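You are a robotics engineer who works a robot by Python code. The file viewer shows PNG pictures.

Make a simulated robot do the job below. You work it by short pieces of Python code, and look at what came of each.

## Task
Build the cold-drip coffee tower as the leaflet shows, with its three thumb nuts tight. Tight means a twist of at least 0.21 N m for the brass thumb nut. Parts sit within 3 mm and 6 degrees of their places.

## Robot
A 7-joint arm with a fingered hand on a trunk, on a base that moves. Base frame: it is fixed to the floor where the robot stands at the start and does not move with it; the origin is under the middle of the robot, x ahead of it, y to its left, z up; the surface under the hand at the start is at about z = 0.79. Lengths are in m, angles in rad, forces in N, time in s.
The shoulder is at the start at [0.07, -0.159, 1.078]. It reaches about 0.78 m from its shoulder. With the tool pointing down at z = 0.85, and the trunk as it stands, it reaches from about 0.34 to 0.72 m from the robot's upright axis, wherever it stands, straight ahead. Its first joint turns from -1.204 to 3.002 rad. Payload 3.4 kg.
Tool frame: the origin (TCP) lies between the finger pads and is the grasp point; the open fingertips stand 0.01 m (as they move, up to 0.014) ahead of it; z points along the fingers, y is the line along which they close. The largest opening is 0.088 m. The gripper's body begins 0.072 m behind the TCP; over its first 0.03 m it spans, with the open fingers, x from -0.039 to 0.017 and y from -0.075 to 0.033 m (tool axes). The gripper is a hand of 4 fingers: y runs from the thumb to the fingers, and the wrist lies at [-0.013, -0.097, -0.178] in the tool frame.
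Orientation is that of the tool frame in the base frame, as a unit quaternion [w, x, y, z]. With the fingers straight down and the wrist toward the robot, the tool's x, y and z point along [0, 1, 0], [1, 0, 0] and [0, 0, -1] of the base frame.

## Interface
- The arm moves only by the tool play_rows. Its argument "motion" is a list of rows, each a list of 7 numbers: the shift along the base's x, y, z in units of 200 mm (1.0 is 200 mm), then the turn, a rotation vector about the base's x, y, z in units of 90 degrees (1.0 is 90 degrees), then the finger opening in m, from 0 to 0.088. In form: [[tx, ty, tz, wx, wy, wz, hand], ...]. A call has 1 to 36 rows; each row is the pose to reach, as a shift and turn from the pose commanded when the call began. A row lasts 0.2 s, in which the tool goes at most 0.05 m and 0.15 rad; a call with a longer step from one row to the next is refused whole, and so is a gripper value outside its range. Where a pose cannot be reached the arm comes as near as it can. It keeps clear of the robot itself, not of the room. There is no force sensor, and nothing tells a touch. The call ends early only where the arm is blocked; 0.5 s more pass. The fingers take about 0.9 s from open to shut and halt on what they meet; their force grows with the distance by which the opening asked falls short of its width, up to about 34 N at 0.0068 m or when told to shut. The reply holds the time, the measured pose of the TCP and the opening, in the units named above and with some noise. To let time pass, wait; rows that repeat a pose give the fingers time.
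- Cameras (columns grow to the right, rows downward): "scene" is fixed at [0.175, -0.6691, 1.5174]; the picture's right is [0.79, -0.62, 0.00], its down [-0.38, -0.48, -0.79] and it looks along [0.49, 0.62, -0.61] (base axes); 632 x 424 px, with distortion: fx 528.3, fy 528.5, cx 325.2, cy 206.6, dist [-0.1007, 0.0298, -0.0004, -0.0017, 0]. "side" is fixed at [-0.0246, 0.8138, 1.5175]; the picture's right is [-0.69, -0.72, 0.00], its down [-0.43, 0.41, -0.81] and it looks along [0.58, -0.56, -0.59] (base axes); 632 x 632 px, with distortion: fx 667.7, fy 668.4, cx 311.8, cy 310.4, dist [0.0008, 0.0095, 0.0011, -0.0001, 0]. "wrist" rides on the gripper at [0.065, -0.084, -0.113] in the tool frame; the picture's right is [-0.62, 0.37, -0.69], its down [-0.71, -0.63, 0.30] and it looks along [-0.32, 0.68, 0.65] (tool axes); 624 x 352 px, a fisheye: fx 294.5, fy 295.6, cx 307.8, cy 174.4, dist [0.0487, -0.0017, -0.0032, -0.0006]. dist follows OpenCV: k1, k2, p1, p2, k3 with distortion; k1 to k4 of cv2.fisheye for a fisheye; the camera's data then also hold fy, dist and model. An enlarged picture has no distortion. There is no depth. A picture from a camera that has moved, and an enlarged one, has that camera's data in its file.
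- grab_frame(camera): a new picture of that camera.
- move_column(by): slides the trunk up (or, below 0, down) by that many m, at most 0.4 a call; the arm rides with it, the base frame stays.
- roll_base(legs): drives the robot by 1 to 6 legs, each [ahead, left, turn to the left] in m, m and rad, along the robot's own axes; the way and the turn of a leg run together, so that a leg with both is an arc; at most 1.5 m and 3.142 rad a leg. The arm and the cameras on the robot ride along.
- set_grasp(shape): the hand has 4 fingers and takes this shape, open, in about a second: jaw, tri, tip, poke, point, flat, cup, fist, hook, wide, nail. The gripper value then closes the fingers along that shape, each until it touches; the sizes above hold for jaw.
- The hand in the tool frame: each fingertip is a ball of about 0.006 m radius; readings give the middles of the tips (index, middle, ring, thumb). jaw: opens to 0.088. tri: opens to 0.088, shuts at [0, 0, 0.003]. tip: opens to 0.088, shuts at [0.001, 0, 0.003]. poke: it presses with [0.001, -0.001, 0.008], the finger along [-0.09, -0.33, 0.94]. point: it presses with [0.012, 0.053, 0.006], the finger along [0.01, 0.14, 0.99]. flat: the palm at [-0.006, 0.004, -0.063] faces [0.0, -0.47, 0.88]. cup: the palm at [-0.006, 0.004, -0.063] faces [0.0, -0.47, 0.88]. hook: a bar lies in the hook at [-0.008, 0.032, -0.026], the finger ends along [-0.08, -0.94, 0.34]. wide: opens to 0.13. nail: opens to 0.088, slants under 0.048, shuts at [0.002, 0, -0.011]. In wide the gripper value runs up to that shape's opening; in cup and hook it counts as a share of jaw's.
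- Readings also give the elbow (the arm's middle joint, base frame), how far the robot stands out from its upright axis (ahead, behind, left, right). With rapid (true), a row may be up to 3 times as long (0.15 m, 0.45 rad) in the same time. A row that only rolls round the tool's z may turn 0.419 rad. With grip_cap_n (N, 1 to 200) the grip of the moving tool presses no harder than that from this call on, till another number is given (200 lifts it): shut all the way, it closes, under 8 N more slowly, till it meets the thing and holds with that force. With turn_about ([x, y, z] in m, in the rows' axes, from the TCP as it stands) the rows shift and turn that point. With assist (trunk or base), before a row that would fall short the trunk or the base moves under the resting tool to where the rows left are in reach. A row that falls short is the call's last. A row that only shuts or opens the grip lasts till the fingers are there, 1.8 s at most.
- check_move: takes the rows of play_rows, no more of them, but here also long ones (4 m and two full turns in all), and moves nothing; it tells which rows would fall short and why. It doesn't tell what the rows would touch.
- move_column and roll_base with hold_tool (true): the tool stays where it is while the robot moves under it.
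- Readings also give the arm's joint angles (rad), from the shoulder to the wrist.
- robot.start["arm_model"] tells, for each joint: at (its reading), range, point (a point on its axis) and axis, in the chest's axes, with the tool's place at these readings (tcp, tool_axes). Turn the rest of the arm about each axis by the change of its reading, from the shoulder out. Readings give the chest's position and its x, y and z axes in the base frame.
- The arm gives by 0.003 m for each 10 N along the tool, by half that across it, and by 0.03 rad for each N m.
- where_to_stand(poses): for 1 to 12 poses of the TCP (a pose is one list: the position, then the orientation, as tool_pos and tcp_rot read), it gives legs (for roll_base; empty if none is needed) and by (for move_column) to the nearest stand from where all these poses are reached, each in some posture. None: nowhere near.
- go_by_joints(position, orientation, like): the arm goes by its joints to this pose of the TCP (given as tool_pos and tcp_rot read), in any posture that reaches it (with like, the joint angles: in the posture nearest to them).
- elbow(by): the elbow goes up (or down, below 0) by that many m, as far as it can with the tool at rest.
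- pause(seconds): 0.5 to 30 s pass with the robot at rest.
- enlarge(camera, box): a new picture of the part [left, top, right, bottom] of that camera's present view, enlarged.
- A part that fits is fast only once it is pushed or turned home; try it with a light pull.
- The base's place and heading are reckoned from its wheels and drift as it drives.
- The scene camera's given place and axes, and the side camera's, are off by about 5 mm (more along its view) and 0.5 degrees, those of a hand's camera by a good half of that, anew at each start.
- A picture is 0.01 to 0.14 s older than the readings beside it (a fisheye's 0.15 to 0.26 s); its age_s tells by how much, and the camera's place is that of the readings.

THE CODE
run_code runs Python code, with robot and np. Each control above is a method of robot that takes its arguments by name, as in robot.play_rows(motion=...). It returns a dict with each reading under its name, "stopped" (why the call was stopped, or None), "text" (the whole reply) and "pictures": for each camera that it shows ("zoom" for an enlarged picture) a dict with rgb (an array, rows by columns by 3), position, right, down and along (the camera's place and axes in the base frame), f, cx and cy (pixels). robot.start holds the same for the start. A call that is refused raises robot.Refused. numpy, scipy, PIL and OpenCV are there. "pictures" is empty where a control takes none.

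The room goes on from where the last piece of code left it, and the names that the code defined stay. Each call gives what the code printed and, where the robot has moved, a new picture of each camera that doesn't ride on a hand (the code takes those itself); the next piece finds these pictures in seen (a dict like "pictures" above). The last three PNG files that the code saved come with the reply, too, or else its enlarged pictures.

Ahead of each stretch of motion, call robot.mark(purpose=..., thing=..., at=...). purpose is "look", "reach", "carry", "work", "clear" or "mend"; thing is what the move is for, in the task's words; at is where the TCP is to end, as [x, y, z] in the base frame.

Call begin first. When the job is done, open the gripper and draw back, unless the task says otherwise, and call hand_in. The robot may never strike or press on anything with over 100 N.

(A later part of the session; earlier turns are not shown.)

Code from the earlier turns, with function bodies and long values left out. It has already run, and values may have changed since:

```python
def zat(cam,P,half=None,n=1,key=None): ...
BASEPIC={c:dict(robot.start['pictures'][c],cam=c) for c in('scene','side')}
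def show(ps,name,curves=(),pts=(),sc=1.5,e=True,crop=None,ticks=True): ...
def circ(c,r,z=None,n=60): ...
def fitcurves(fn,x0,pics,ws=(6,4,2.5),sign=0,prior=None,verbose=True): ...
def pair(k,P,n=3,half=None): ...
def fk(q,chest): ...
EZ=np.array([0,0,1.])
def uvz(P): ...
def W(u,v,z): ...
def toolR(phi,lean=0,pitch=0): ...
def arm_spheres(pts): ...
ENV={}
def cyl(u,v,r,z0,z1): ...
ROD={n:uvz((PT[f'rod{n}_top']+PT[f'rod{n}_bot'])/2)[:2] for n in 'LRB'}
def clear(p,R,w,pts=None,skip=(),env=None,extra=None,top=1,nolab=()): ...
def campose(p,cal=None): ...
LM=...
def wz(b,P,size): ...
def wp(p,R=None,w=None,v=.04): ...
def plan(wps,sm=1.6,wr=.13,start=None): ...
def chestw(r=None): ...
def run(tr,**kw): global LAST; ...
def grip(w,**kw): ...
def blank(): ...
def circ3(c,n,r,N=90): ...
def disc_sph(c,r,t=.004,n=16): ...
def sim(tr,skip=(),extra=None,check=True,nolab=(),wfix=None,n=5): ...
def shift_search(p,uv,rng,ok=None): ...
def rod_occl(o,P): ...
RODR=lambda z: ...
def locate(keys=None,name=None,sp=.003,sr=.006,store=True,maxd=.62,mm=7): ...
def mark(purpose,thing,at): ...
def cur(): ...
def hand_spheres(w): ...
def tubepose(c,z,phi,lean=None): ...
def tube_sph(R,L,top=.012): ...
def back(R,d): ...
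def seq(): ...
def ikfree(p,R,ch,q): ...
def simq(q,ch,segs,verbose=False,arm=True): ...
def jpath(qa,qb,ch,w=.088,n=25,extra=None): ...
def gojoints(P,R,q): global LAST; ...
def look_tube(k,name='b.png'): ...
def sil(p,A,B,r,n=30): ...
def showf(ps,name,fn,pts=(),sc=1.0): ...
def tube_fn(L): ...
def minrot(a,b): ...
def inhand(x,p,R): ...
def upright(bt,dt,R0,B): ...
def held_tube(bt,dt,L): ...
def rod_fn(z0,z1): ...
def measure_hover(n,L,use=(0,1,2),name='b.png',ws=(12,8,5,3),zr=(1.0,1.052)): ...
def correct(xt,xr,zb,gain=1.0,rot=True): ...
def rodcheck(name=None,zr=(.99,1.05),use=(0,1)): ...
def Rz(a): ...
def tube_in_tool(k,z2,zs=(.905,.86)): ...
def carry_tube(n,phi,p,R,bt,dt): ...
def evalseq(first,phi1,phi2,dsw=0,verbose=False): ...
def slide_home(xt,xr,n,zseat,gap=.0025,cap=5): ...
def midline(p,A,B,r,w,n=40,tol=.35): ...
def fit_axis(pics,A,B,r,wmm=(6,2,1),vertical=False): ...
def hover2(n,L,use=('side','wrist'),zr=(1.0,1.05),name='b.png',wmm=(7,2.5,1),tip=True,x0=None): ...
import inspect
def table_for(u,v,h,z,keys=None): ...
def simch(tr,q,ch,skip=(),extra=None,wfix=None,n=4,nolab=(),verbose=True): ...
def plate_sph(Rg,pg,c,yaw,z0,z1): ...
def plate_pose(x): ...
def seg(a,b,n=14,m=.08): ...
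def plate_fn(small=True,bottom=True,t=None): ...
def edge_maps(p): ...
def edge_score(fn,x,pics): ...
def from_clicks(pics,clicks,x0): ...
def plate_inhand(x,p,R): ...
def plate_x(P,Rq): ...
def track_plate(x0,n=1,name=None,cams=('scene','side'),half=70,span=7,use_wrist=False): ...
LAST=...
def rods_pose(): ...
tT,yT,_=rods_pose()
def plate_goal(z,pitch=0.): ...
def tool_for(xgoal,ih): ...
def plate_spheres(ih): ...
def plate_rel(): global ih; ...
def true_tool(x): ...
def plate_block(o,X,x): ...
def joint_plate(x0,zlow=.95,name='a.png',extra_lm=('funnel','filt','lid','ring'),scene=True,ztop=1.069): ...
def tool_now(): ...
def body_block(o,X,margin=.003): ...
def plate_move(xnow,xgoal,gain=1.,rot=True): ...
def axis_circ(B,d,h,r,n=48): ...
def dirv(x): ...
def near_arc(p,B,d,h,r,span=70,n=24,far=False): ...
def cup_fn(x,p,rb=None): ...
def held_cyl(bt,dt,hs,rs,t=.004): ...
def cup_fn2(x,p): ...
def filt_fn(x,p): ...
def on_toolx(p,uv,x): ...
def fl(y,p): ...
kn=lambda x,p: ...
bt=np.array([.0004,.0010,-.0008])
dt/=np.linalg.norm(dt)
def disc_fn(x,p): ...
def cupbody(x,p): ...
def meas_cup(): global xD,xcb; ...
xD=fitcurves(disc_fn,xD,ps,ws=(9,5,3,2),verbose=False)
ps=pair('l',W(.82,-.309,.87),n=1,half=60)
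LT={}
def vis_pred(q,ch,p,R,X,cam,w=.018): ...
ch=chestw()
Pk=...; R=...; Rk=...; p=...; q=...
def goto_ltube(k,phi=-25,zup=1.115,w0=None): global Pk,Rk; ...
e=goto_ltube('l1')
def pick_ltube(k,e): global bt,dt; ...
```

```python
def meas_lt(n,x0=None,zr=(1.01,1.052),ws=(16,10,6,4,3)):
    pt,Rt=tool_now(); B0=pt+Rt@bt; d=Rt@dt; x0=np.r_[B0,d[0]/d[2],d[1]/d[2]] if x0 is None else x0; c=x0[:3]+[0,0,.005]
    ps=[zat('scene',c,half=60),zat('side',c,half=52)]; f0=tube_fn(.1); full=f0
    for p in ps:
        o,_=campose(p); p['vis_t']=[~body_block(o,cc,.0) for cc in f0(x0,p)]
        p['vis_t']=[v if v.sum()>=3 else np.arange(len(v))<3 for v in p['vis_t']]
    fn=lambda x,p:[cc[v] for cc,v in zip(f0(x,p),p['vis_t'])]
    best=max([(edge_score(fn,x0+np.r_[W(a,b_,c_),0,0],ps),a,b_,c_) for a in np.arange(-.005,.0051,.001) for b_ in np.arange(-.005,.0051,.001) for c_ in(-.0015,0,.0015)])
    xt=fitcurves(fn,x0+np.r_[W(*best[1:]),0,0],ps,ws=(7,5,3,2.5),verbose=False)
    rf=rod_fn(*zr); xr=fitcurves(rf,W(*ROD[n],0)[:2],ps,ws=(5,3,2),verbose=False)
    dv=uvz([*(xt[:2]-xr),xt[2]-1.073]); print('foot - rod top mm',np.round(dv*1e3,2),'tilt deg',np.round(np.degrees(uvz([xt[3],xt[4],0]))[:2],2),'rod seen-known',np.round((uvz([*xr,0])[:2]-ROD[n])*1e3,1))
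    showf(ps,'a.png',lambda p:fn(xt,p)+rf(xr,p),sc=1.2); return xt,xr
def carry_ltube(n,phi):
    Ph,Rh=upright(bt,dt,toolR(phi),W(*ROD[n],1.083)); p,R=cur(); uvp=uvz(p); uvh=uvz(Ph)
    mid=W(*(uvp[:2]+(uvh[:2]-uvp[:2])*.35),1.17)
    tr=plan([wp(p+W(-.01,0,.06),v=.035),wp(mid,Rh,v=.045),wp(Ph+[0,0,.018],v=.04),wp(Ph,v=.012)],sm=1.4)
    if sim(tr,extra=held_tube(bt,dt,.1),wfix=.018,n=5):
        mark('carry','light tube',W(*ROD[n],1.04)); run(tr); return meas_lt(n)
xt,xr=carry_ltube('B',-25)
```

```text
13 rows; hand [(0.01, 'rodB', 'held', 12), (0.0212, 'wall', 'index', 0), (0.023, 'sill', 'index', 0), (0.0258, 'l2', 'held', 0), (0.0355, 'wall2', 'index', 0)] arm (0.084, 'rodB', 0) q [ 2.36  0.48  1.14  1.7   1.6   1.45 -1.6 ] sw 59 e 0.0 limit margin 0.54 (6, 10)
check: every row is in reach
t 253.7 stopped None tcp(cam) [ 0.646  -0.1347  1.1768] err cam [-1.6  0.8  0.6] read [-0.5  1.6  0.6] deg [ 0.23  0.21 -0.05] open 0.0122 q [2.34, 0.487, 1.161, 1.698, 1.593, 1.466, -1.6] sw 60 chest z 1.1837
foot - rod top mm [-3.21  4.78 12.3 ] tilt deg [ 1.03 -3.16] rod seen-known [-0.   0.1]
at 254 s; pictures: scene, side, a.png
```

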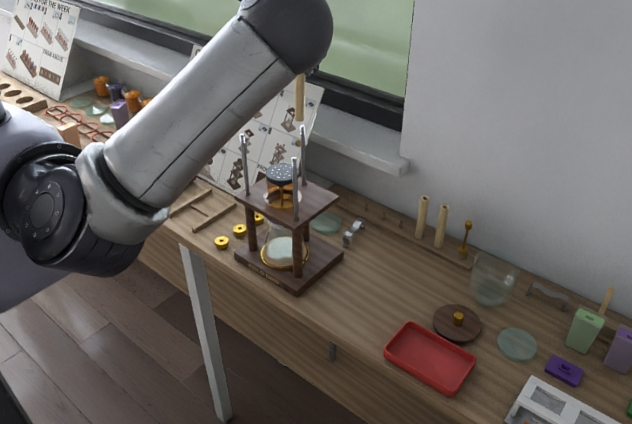

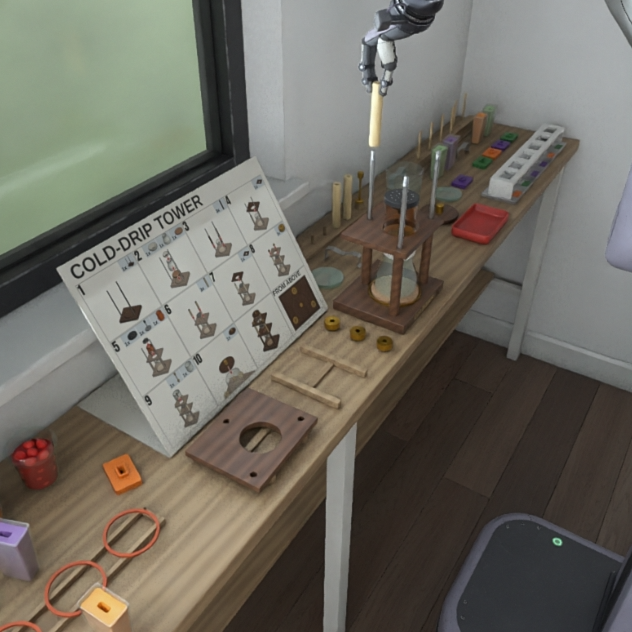

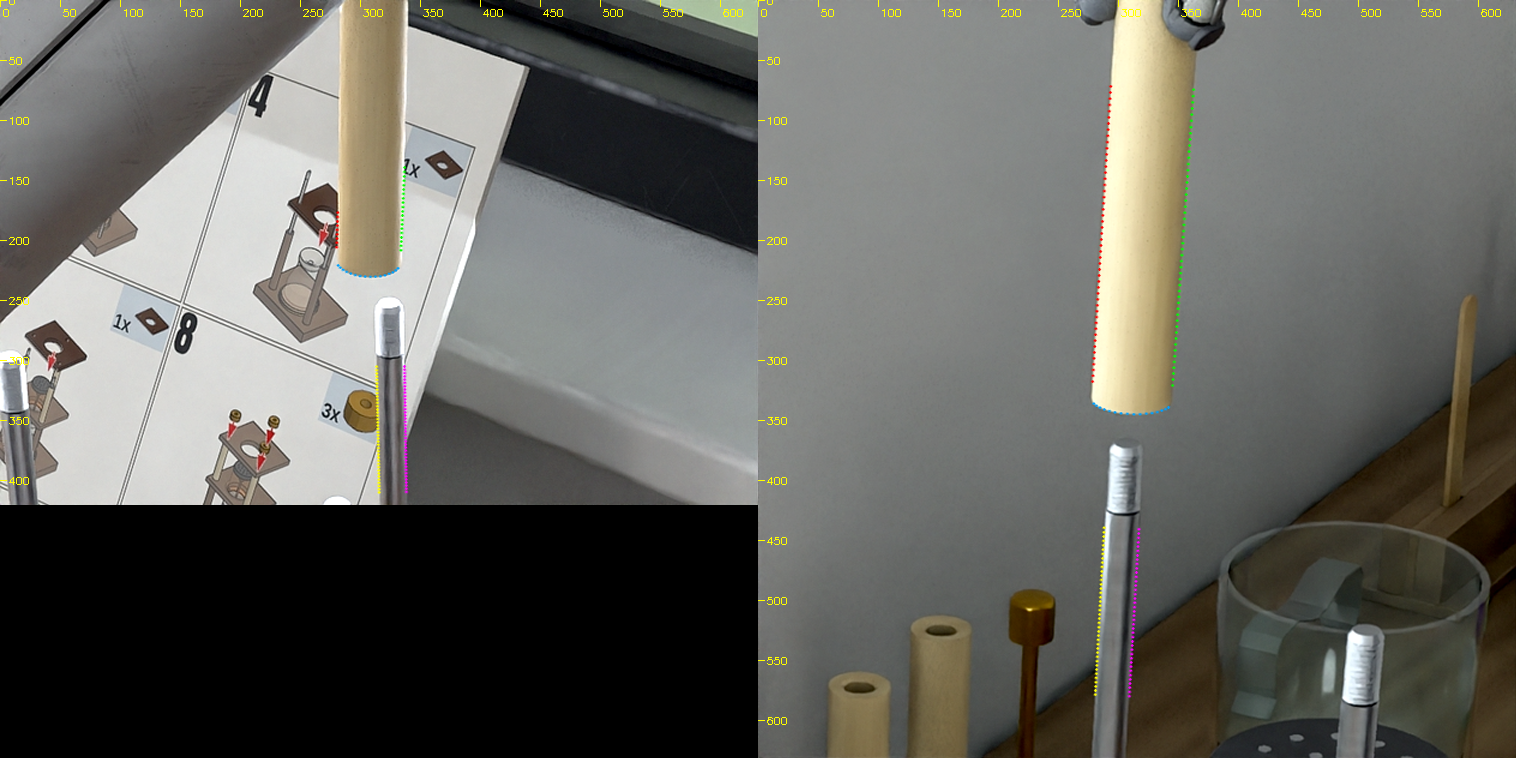

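```python
exec(inspect.getsource(meas_lt).replace("body_block(o,cc,.0)","body_block(o,cc,-.014)"),globals())
def correct(xt,xr,zb,gain=1.0,rot=True):
    p,R=cur(); d=np.array([xt[3],xt[4],1.]); Q=minrot(d,EZ) if rot else np.eye(3); B=xt[:3]; pa,_=tool_now()
    tgt=np.array([B[0]+(xr[0]-B[0])*gain,B[1]+(xr[1]-B[1])*gain,zb])
    return p+(Q@(pa-B)+tgt-pa),Q@R
def step_lt(n,zb,gain=1.,rot=True,v=.004):
    global bt,dt
    bt,dt=inhand(xt,*tool_now()); p1,R1=correct(xt,xr,zb,gain,rot); run(plan([wp(p1,R1,v=v)],sm=1.0)); return meas_lt(n)
xt,xr=step_lt('B',1.0765)
```

```text
t 254.9 stopped None tcp(cam) [ 0.6477 -0.1337  1.1684] err cam [-1.5  1.5  0.9] read [-0.7  1.8  1.7] deg [0.07 0.08 0.  ] open 0.0122 q [2.34, 0.457, 1.136, 1.716, 1.553, 1.471, -1.578] sw 58 chest z 1.1837
foot - rod top mm [ 0.32 -0.11  2.85] tilt deg [-0.32  0.61] rod seen-known [0.1 0.1]
at 255 s; pictures: scene, side, a.png
```

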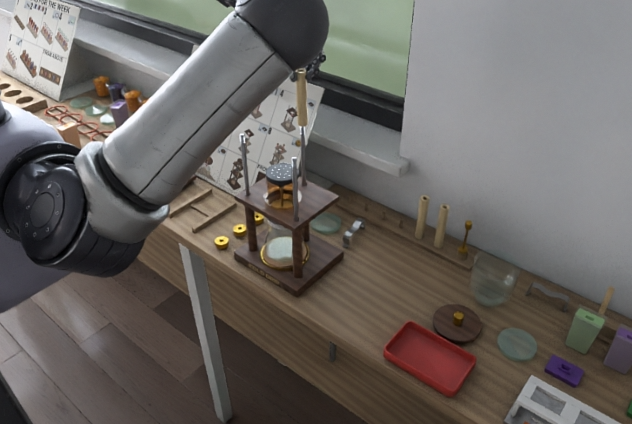

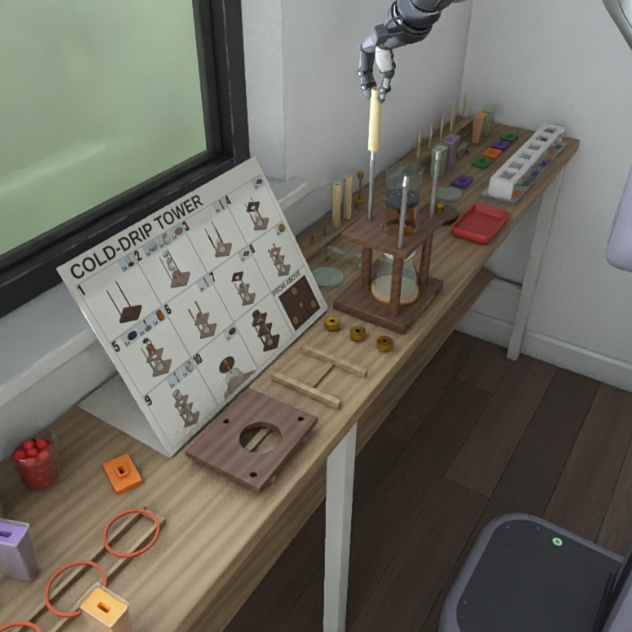

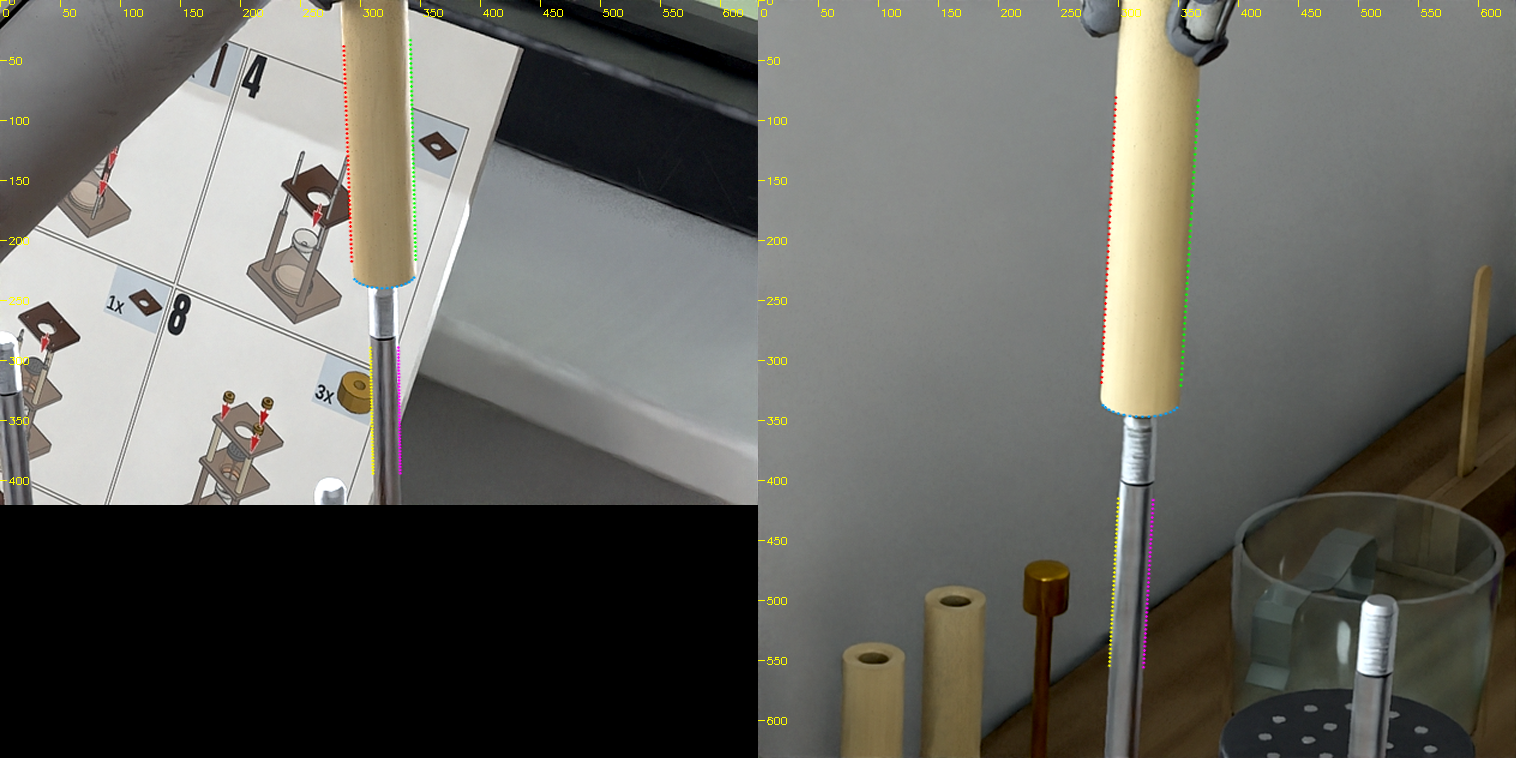

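```python
def finish_lt(n):
    global xt,xr,bt,dt
    bt,dt=inhand(xt,*tool_now()); p1,R1=correct(xt,xr,1.074,gain=.6,rot=False)
    run(plan([wp(p1,R1,v=.002),wp(p1-[0,0,.006],v=.003),wp(p1-[0,0,.016],v=.005)],sm=1.0))
    xt,xr=meas_lt(n,zr=(1.01,1.04))
    if not(xt[2]<1.062 and np.linalg.norm(xt[:2]-xr)<.0016): print('NOT IN'); return
    zseat=.9458; p1,R1=correct(xt,xr,xt[2]-.03); pd=p1-[0,0,xt[2]-.03-zseat-.0012]
    tr=plan([wp(p1,R1,v=.012),wp(pd+[0,0,.012],v=.02),wp(pd,v=.006)],sm=1.2)
    if not sim(tr,wfix=.018,skip=('rod'+n,)): return
    r=run(tr,grip_cap_n=5); print(r['fingertips'])
    c=W(*ROD[n],1.0); ps=[zat('scene',c,half=70),zat('side',c,half=60)]
    show(ps,'b.png',curves=[circ(W(*ROD[n],.9458),.009,n=24),circ(W(*ROD[n],1.0458),.009,n=24),axis_circ(xD[:3],EZ,0,.029)],sc=1.3)
finish_lt('B')
```

```text
t 256.6 stopped None tcp(cam) [ 0.6482 -0.1324  1.1537] err cam [-0.7  2.7  4.1] read [-0.1  2.4  3.8] deg [ 0.15 -0.24 -0.01] open 0.0109 q [2.307, 0.463, 1.14, 1.738, 1.515, 1.464, -1.545] sw 58 chest z 1.1844
foot - rod top mm [  3.07  -0.17 -13.97] tilt deg [-1.93  1.47] rod seen-known [0.1 0.1]
NOT IN
at 257 s; pictures: scene, side, a.png
```

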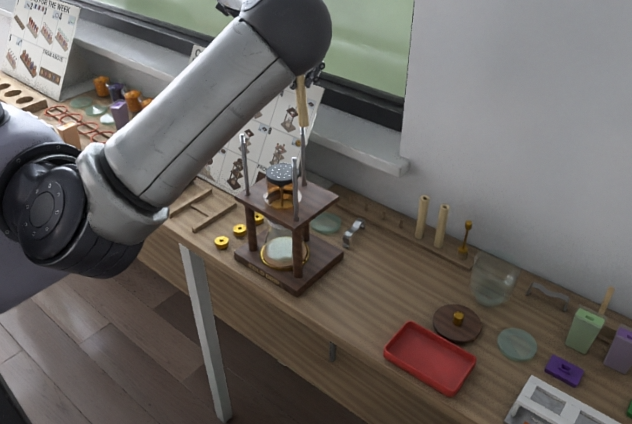

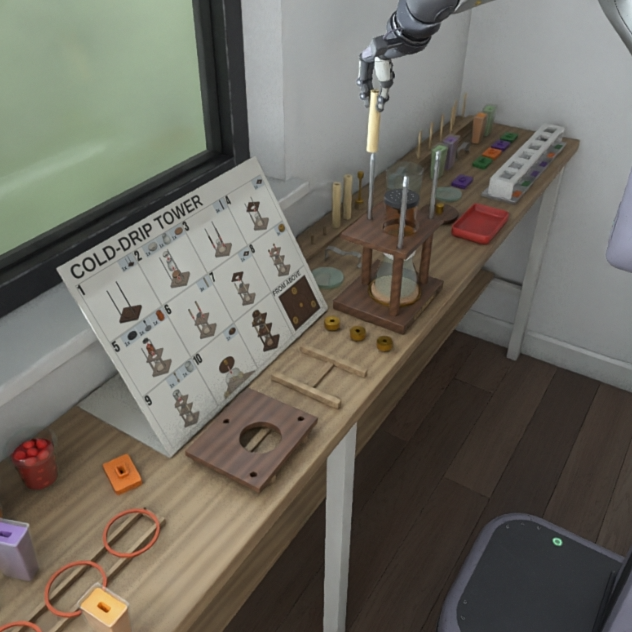

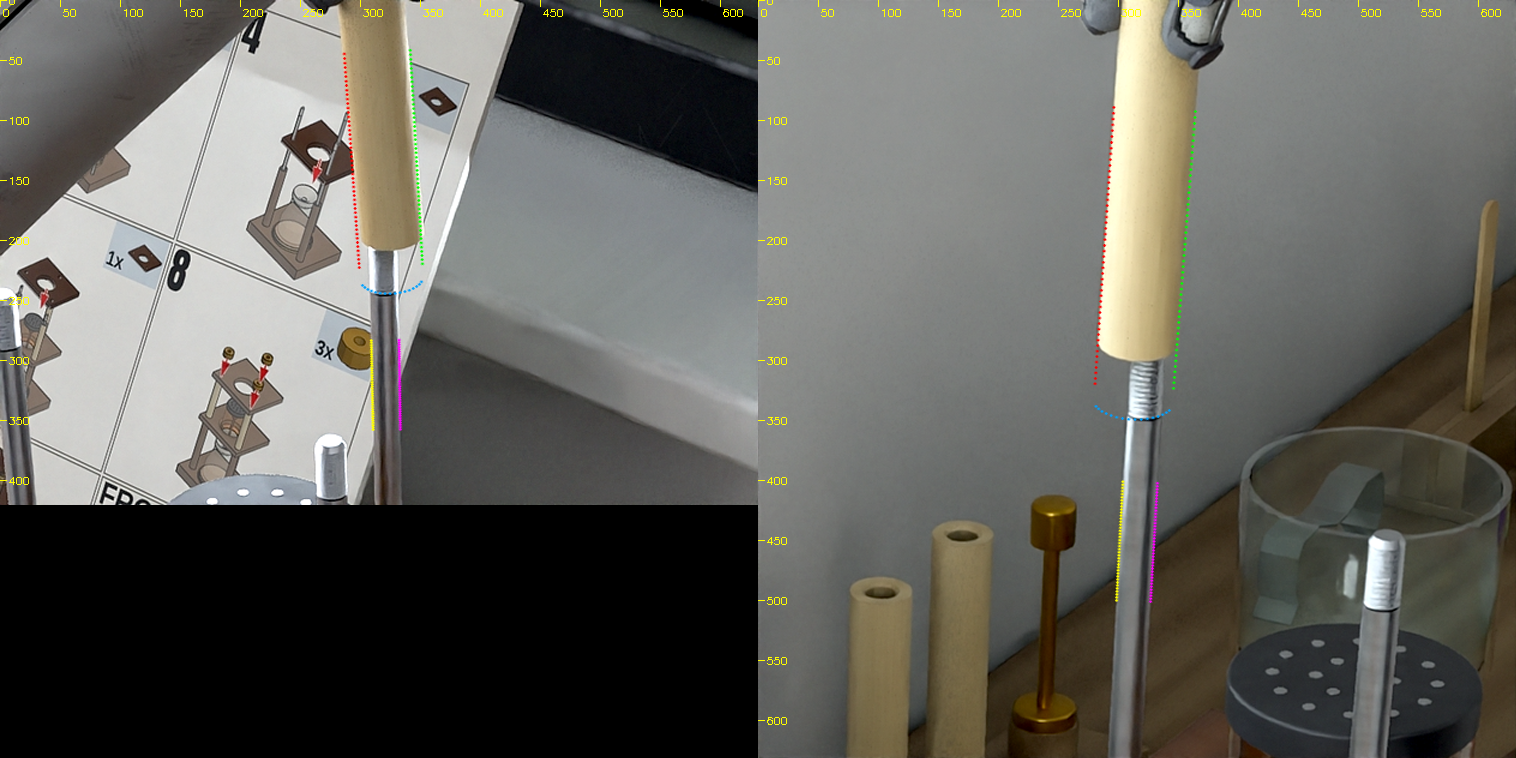

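```python
print(LAST['fingertips'])
p,R=cur(); mark('mend','light tube',p+[0,0,.007])
r=run(plan([wp(p+[0,0,.0075],v=.004)],sm=.8)); print(r['fingertips'])
x0=xt.copy(); x0[:3]+=dirv(xt)*(1.076-xt[2])
xt,xr=meas_lt('B',x0=x0); bt,dt=inhand(xt,*tool_now()); print(bt,dt)
```

```text
[[0.008, 0.0091, 0.003], [-0.0068, 0.0109, 0.0013], [-0.021, -0.0037, -0.055], [0.0006, -0.0132, 0.0034]]
t 257.6 stopped None tcp(cam) [ 0.6461 -0.1337  1.1568] err cam [-2.9  1.4 -0.3] read [0.9 1.5 0.1] deg [ 0.09  0.1  -0.05] open 0.0107 q [2.313, 0.463, 1.145, 1.733, 1.527, 1.473, -1.553] sw 59 chest z 1.1832
[[0.0078, 0.0104, 0.0024], [-0.0068, 0.0109, 0.0013], [-0.021, -0.0037, -0.055], [0.0013, -0.0118, 0.0026]]
foot - rod top mm [ 1.7  -0.18  2.07] tilt deg [-1.85  2.1 ] rod seen-known [0.  0.2]
[0.0016 0.0012 0.0818] [-0.0206 -0.0131 -0.9997]
at 258 s; pictures: scene, side, a.png
```

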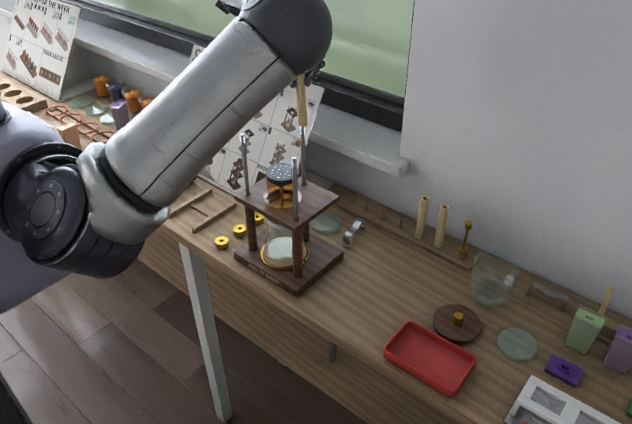

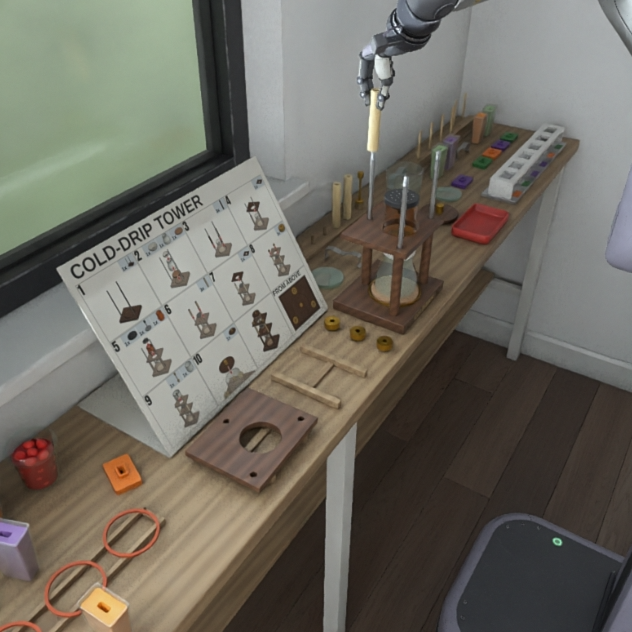

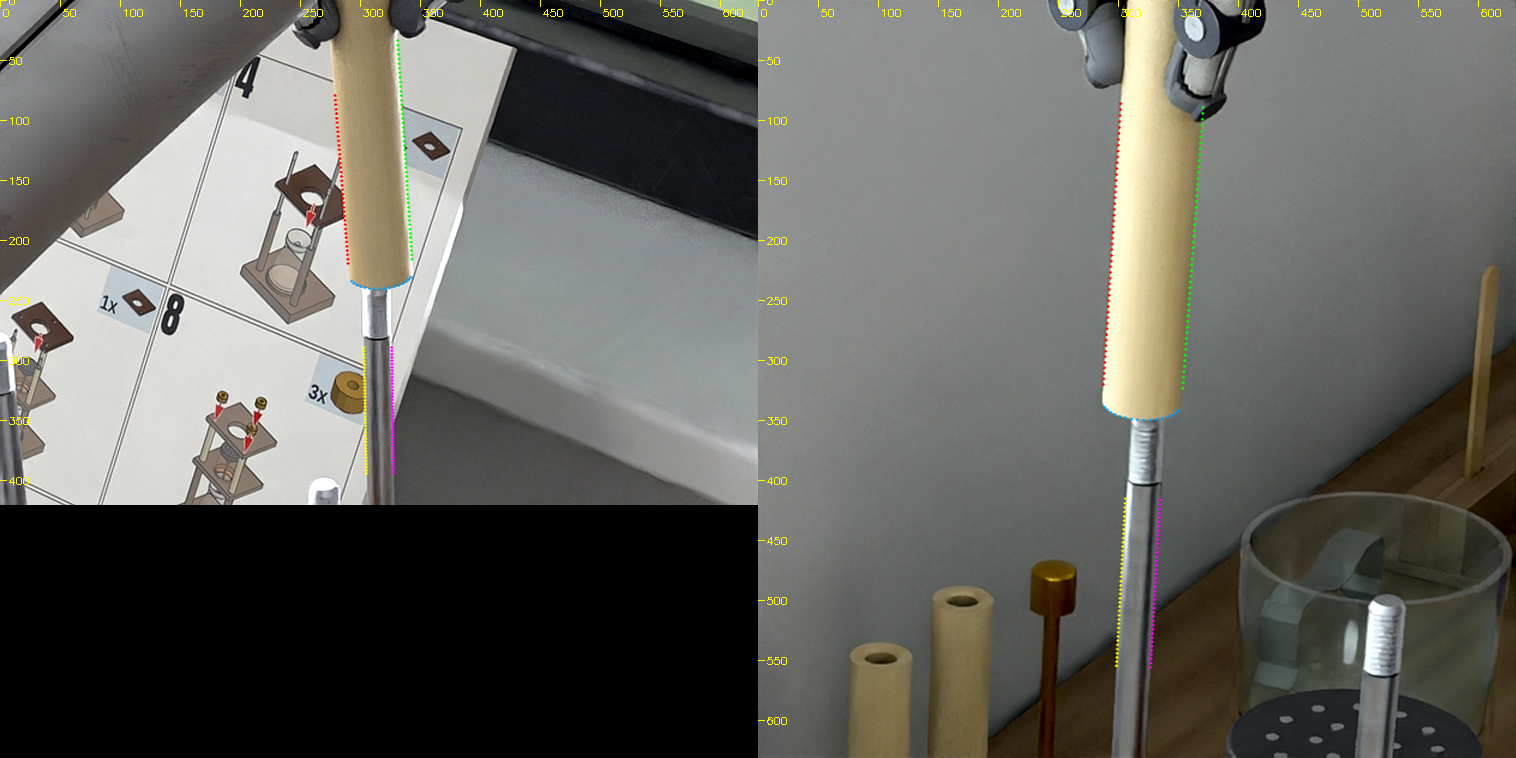

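```python
bt,dt=inhand(xt,*tool_now()); p1,R1=correct(xt,xr,1.0748,1.,True); r=run(plan([wp(p1,R1,v=.003)],sm=.8),grip_cap_n=6); print(r['fingertips']); xt,xr=meas_lt('B')
```

```text
t 259.1 stopped None tcp(cam) [ 0.6486 -0.1365  1.1567] err cam [-1.3  1.4 -0.3] read [ 0.1  2.3 -1. ] deg [ 0.05 -0.22 -0.03] open 0.0107 q [2.302, 0.483, 1.154, 1.716, 1.553, 1.461, -1.58] sw 60 chest z 1.1832
[[0.0079, 0.0097, 0.0044], [-0.0076, 0.0099, 0.0027], [-0.021, -0.0037, -0.055], [0.0013, -0.0118, 0.0026]]
foot - rod top mm [-6.09 -0.85  1.77] tilt deg [4.14 1.28] rod seen-known [0.  0.1]
at 259 s; pictures: scene, side, a.png
```

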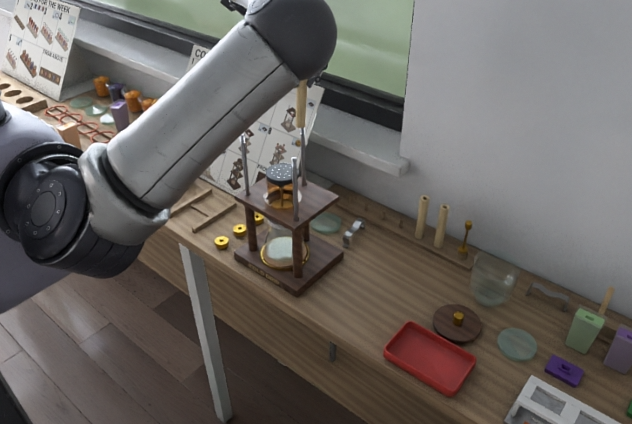

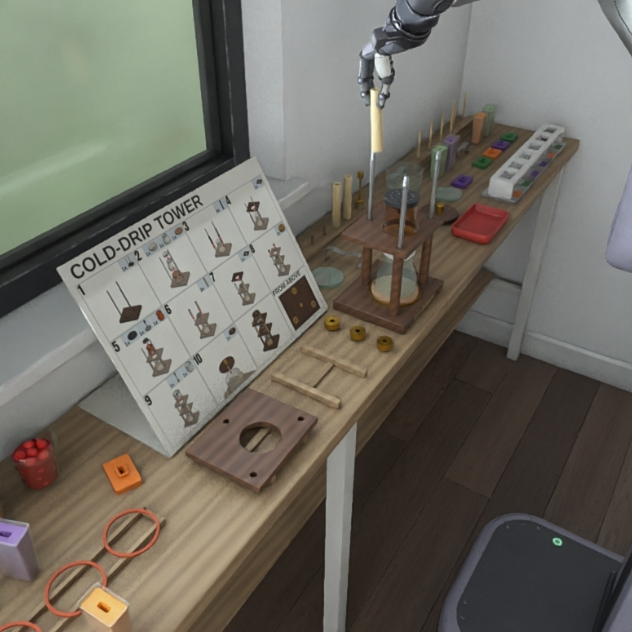

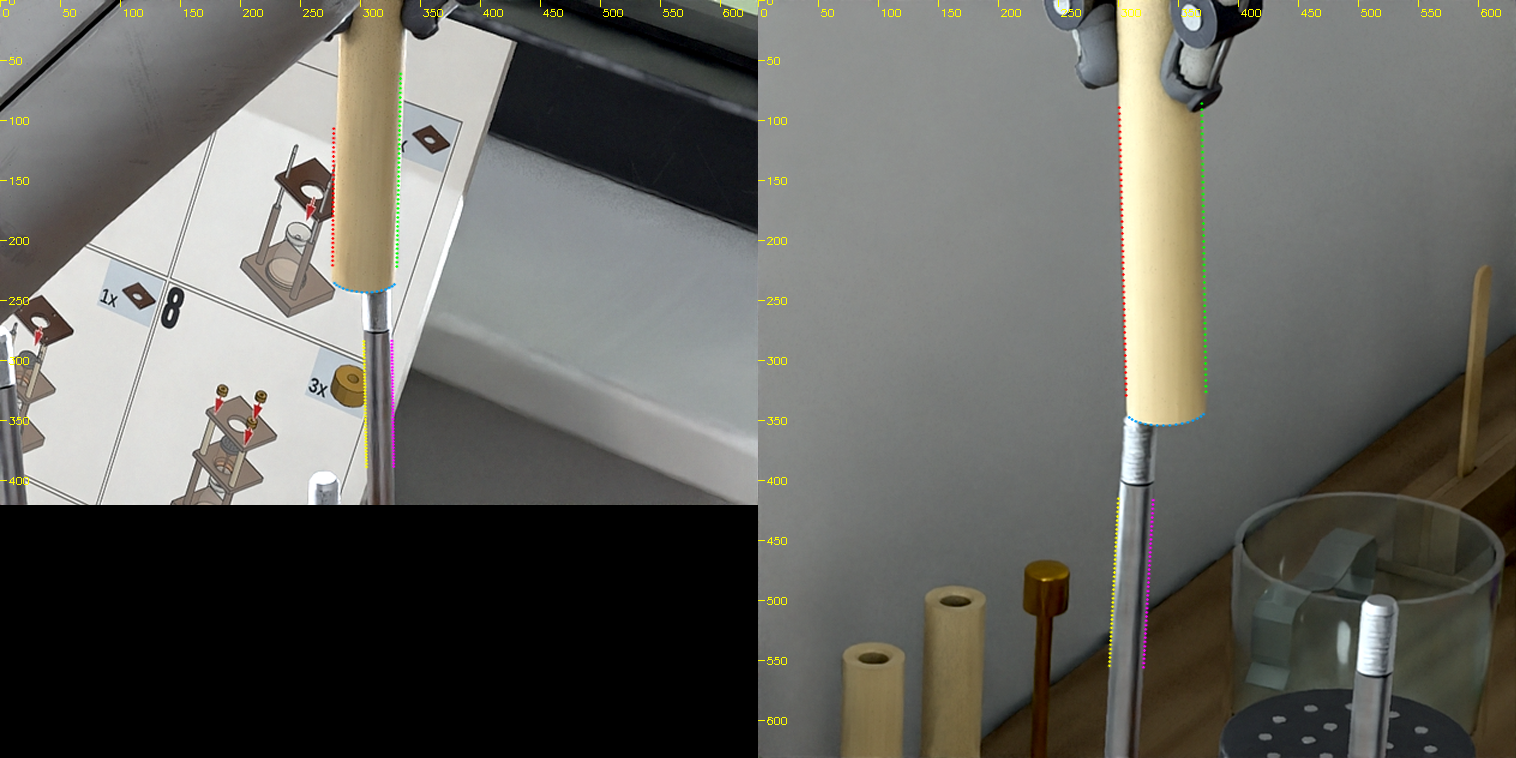

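```python
def centre_and_plunge(n,tries=3,rot=False):
    global xt,xr,bt,dt
    for i in range(tries+1):
        bt,dt=inhand(xt,*tool_now()); off=np.linalg.norm(xt[:2]-xr)
        if off<.0013 and xt[2]<1.0775:
            p1,R1=correct(xt,xr,xt[2]-.003,.6,False); r=run([(p1,R1,0.),(p1-[0,0,.005],R1,0.)]); print(r['fingertips'])
            x0=xt.copy(); x0[2]-=.008; x0[:2]=xr; xt,xr=meas_lt(n,x0=x0,zr=(1.01,1.045)); return True
        if i==tries: return False
        p1,R1=correct(xt,xr,1.0752,1.,rot and i==0); r=run(plan([wp(p1,R1,v=.005)],sm=.6)); print(r['fingertips']); xt,xr=meas_lt(n)
mark('carry','light tube',W(*ROD['B'],1.03))
print(centre_and_plunge('B',tries=2))
```

```text
t 259.9 stopped None tcp(cam) [ 0.656  -0.1372  1.1574] err cam [-0.1 -0.1  0.1] read [-0.2  1.1 -0.5] deg [ 0.08 -0.1  -0.08] open 0.0107 q [2.293, 0.473, 1.152, 1.688, 1.552, 1.456, -1.595] sw 60 chest z 1.1832
[[0.0079, 0.0097, 0.0044], [-0.0076, 0.0099, 0.0027], [-0.021, -0.0037, -0.055], [0.0013, -0.0118, 0.0026]]
foot - rod top mm [-0.1  -0.84  1.69] tilt deg [4.19 1.36] rod seen-known [-0.   0.1]
t 260.8 stopped None tcp(cam) [ 0.6561 -0.1353  1.1489] err cam [ 0.   1.3 -0.5] read [-0.1  1.1 -1. ] deg [-0.06 -0.17  0.02] open 0.0107 q [2.283, 0.473, 1.143, 1.698, 1.539, 1.443, -1.58] sw 60 chest z 1.1832
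[[0.0079, 0.0097, 0.0044], [-0.0076, 0.0099, 0.0027], [-0.021, -0.0037, -0.055], [0.0013, -0.0118, 0.0026]]
foot - rod top mm [ 0.5  -0.28 -5.8 ] tilt deg [4.52 1.21] rod seen-known [0.  0.2]
True
at 261 s; pictures: scene, side, a.png
```

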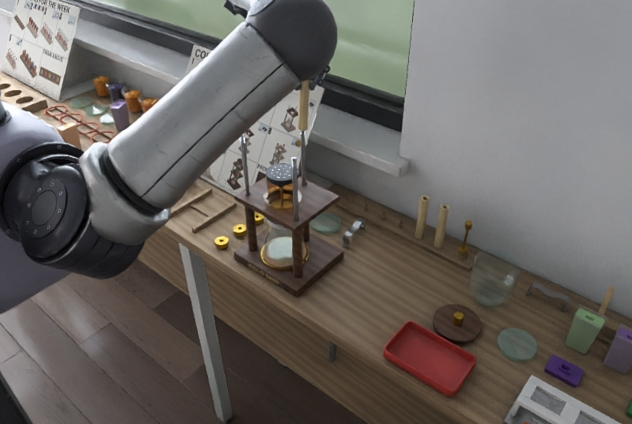

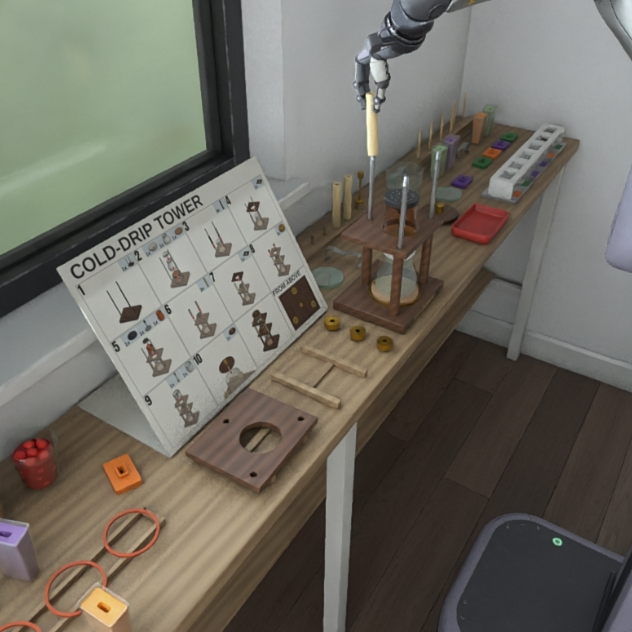

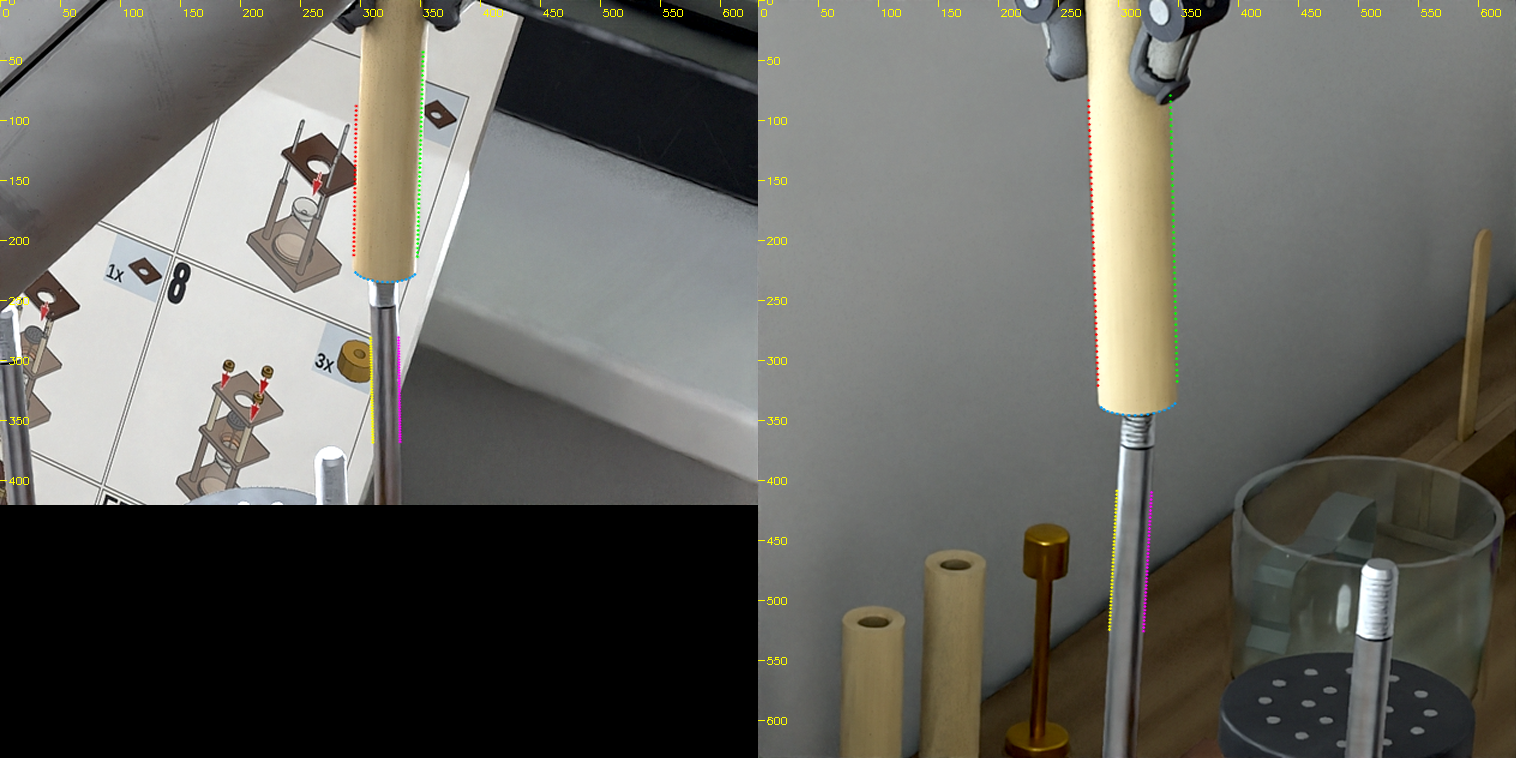

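```python
def slide_lt(n,go=True):
    zseat=.9458; p1,R1=correct(xt,xr,xt[2]-.008); pd=p1-[0,0,xt[2]-.008-zseat-.0012]
    tr=plan([wp(p1,R1,v=.003),wp(p1-[0,0,.015],v=.008),wp(pd+[0,0,.012],v=.02),wp(pd,v=.006)],sm=1.0)
    ok=sim(tr,wfix=.018); print('palm/ring to rod',min(clear(a,b_,.018,env={'r':ENV['rod'+n]},nolab=('index','middle','thumb')) for a,b_,c in tr))
    if not(ok and go): return
    r=run(tr); print(r['fingertips'])
    c=W(*ROD[n],1.0); ps=[zat('scene',c,half=70),zat('side',c,half=60)]
    show(ps,'b.png',curves=[circ(W(*ROD[n],.9458),.009,n=24),circ(W(*ROD[n],1.0458),.009,n=24),axis_circ(xD[:3],EZ,0,.029)],sc=1.3)
slide_lt('B',go=False)
```

```text
13 rows; hand [(0.002, 'rodB', 'thumb', 8), (0.0211, 'cup', 'thumb', 12), (0.0514, 'rodL', 'flange', 12), (0.0629, 'rodR', 'palm', 12), (0.0736, 'plate1', 'middle', 12)] arm (0.087, 'rodL', 12) q [ 2.13  0.5   0.99  1.93  1.23  1.28 -1.23] sw 58 e 0.0 limit margin 0.57 (6, 0)
check: every row is in reach
palm/ring to rod (0.0127, 'r', 'ring')
at 261 s; pictures: scene, side
```

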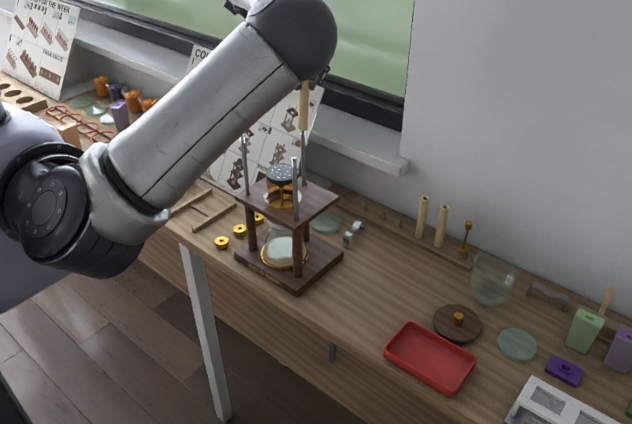

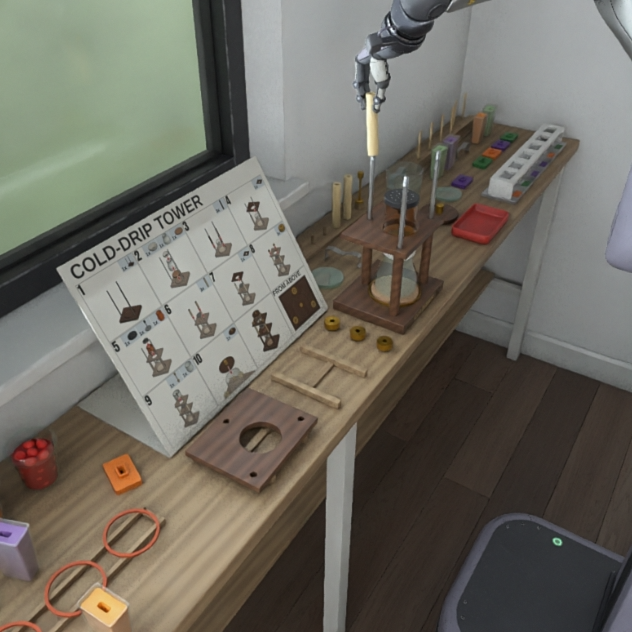

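```python
slide_lt('B')
```

```text
13 rows; hand [(0.002, 'rodB', 'thumb', 8), (0.0211, 'cup', 'thumb', 12), (0.0514, 'rodL', 'flange', 12), (0.0629, 'rodR', 'palm', 12), (0.0736, 'plate1', 'middle', 12)] arm (0.087, 'rodL', 12) q [ 2.13  0.5   0.99  1.93  1.23  1.28 -1.23] sw 58 e 0.0 limit margin 0.57 (6, 0)
check: every row is in reach
palm/ring to rod (0.0127, 'r', 'ring')
t 263.9 stopped None tcp(cam) [ 0.6499 -0.1366  1.0297] err cam [0.8 1.4 0.1] read [0.  1.7 1.8] deg [ 0.19 -0.01 -0.02] open 0.0115 q [2.14, 0.494, 0.983, 1.92, 1.236, 1.269, -1.23] sw 58 chest z 1.1832
[[0.0071, 0.0088, 0.0032], [-0.0076, 0.0099, 0.0027], [-0.021, -0.0037, -0.055], [0.0002, -0.0129, 0.0018]]
at 264 s; pictures: scene, side, b.png
```

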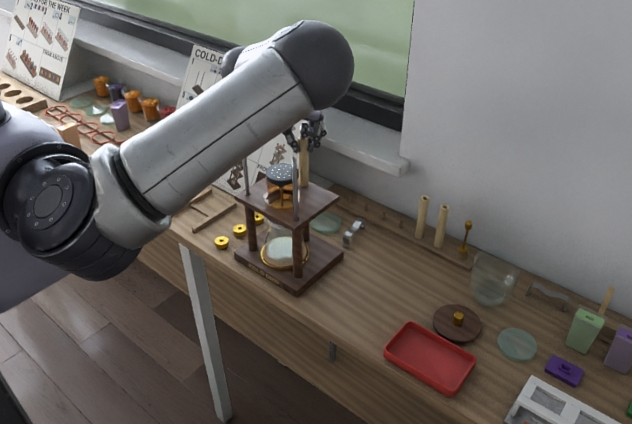

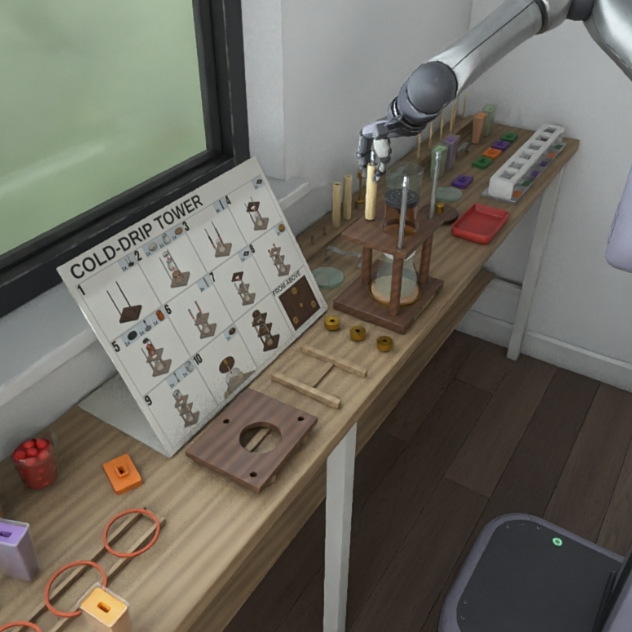

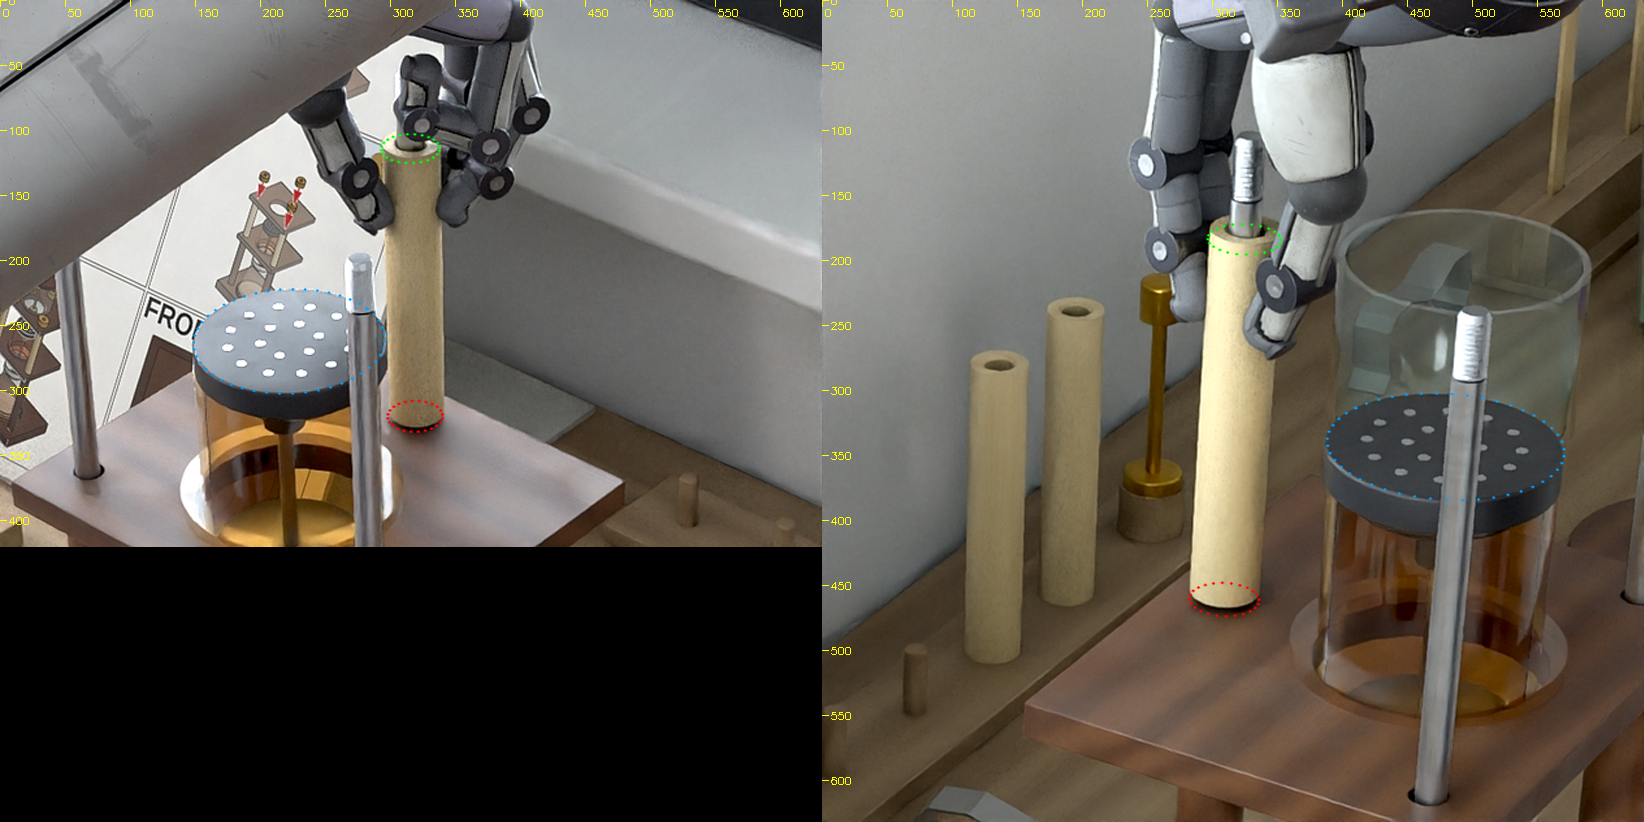

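```python
def release_lt(n):
    p,R=cur(); mark('clear','light tube',p+[0,0,.08]); grip(.033); ENV['u'+n]=cyl(*ROD[n],.009,.945,1.046)
exec(inspect.getsource(goto_ltube).replace("LT[k]-[0,0,.006]","LT[k]-[0,0,.014]").replace("Pk+[0,0,.026]","Pk+[0,0,.034]").replace("e=pt-Pk-[0,0,.026]","e=pt-Pk-[0,0,.034]").replace("if not sim(tr+[(Pk,Rk,.036)],skip=(k,),n=6): return","if not sim(tr+[(Pk,Rk,.036)],skip=(k,),n=6) or min(clear(a,b_,c)[0] for a,b_,c in tr[1:])<.004: return"),globals())
exec(inspect.getsource(pick_ltube).replace("grip_cap_n=8","grip_cap_n=6"),globals())
release_lt('B'); e=goto_ltube('l2')
```

```text
t 265.3 stopped None tcp(cam) [ 0.6501 -0.1369  1.0295] err cam [ 1.   1.1 -0.2] read [0.3 1.4 1.4] deg [ 0.22  0.01 -0.02] open 0.0335 q [2.14, 0.494, 0.983, 1.92, 1.236, 1.267, -1.23] sw 58 chest z 1.1832
15 rows; hand [(0.0045, 'uB', 'thumb', 0), (0.0095, 'rodB', 'thumb', 0), (0.0138, 'l3', 'ring', 14), (0.0152, 'wall', 'index', 12), (0.0152, 'wall2', 'index', 14), (0.0224, 'cup', 'thumb', 0)] arm (0.085, 'rodR', 14) q [ 1.59  0.42  0.95  0.82  1.39  0.74 -2.02] sw 57 e 0.0001 limit margin 0.59 (4, 0)
check: every row is in reach
t 269.4 stopped None tcp(cam) [ 0.8206 -0.307   0.9191] err cam [-0.8  2.4  0.4] read [0.8 3.7 0.7] deg [ 0.07 -0.03  0.08] open 0.0363 q [1.665, 0.447, 0.951, 0.883, 1.41, 0.794, -2.032] sw 58 chest z 1.1828
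locate: tcp off (u,v,z) mm [ 2.1 -1.9 -1.9] rot deg [ 0.05 -0.03 -0.06] sd [1.2 0.4 1.6] {'l2o': 0.2, 'res': 0.7}
true - goal [ 1.3  0.5 -1.5]
at 269 s; pictures: scene, side, b.png
```

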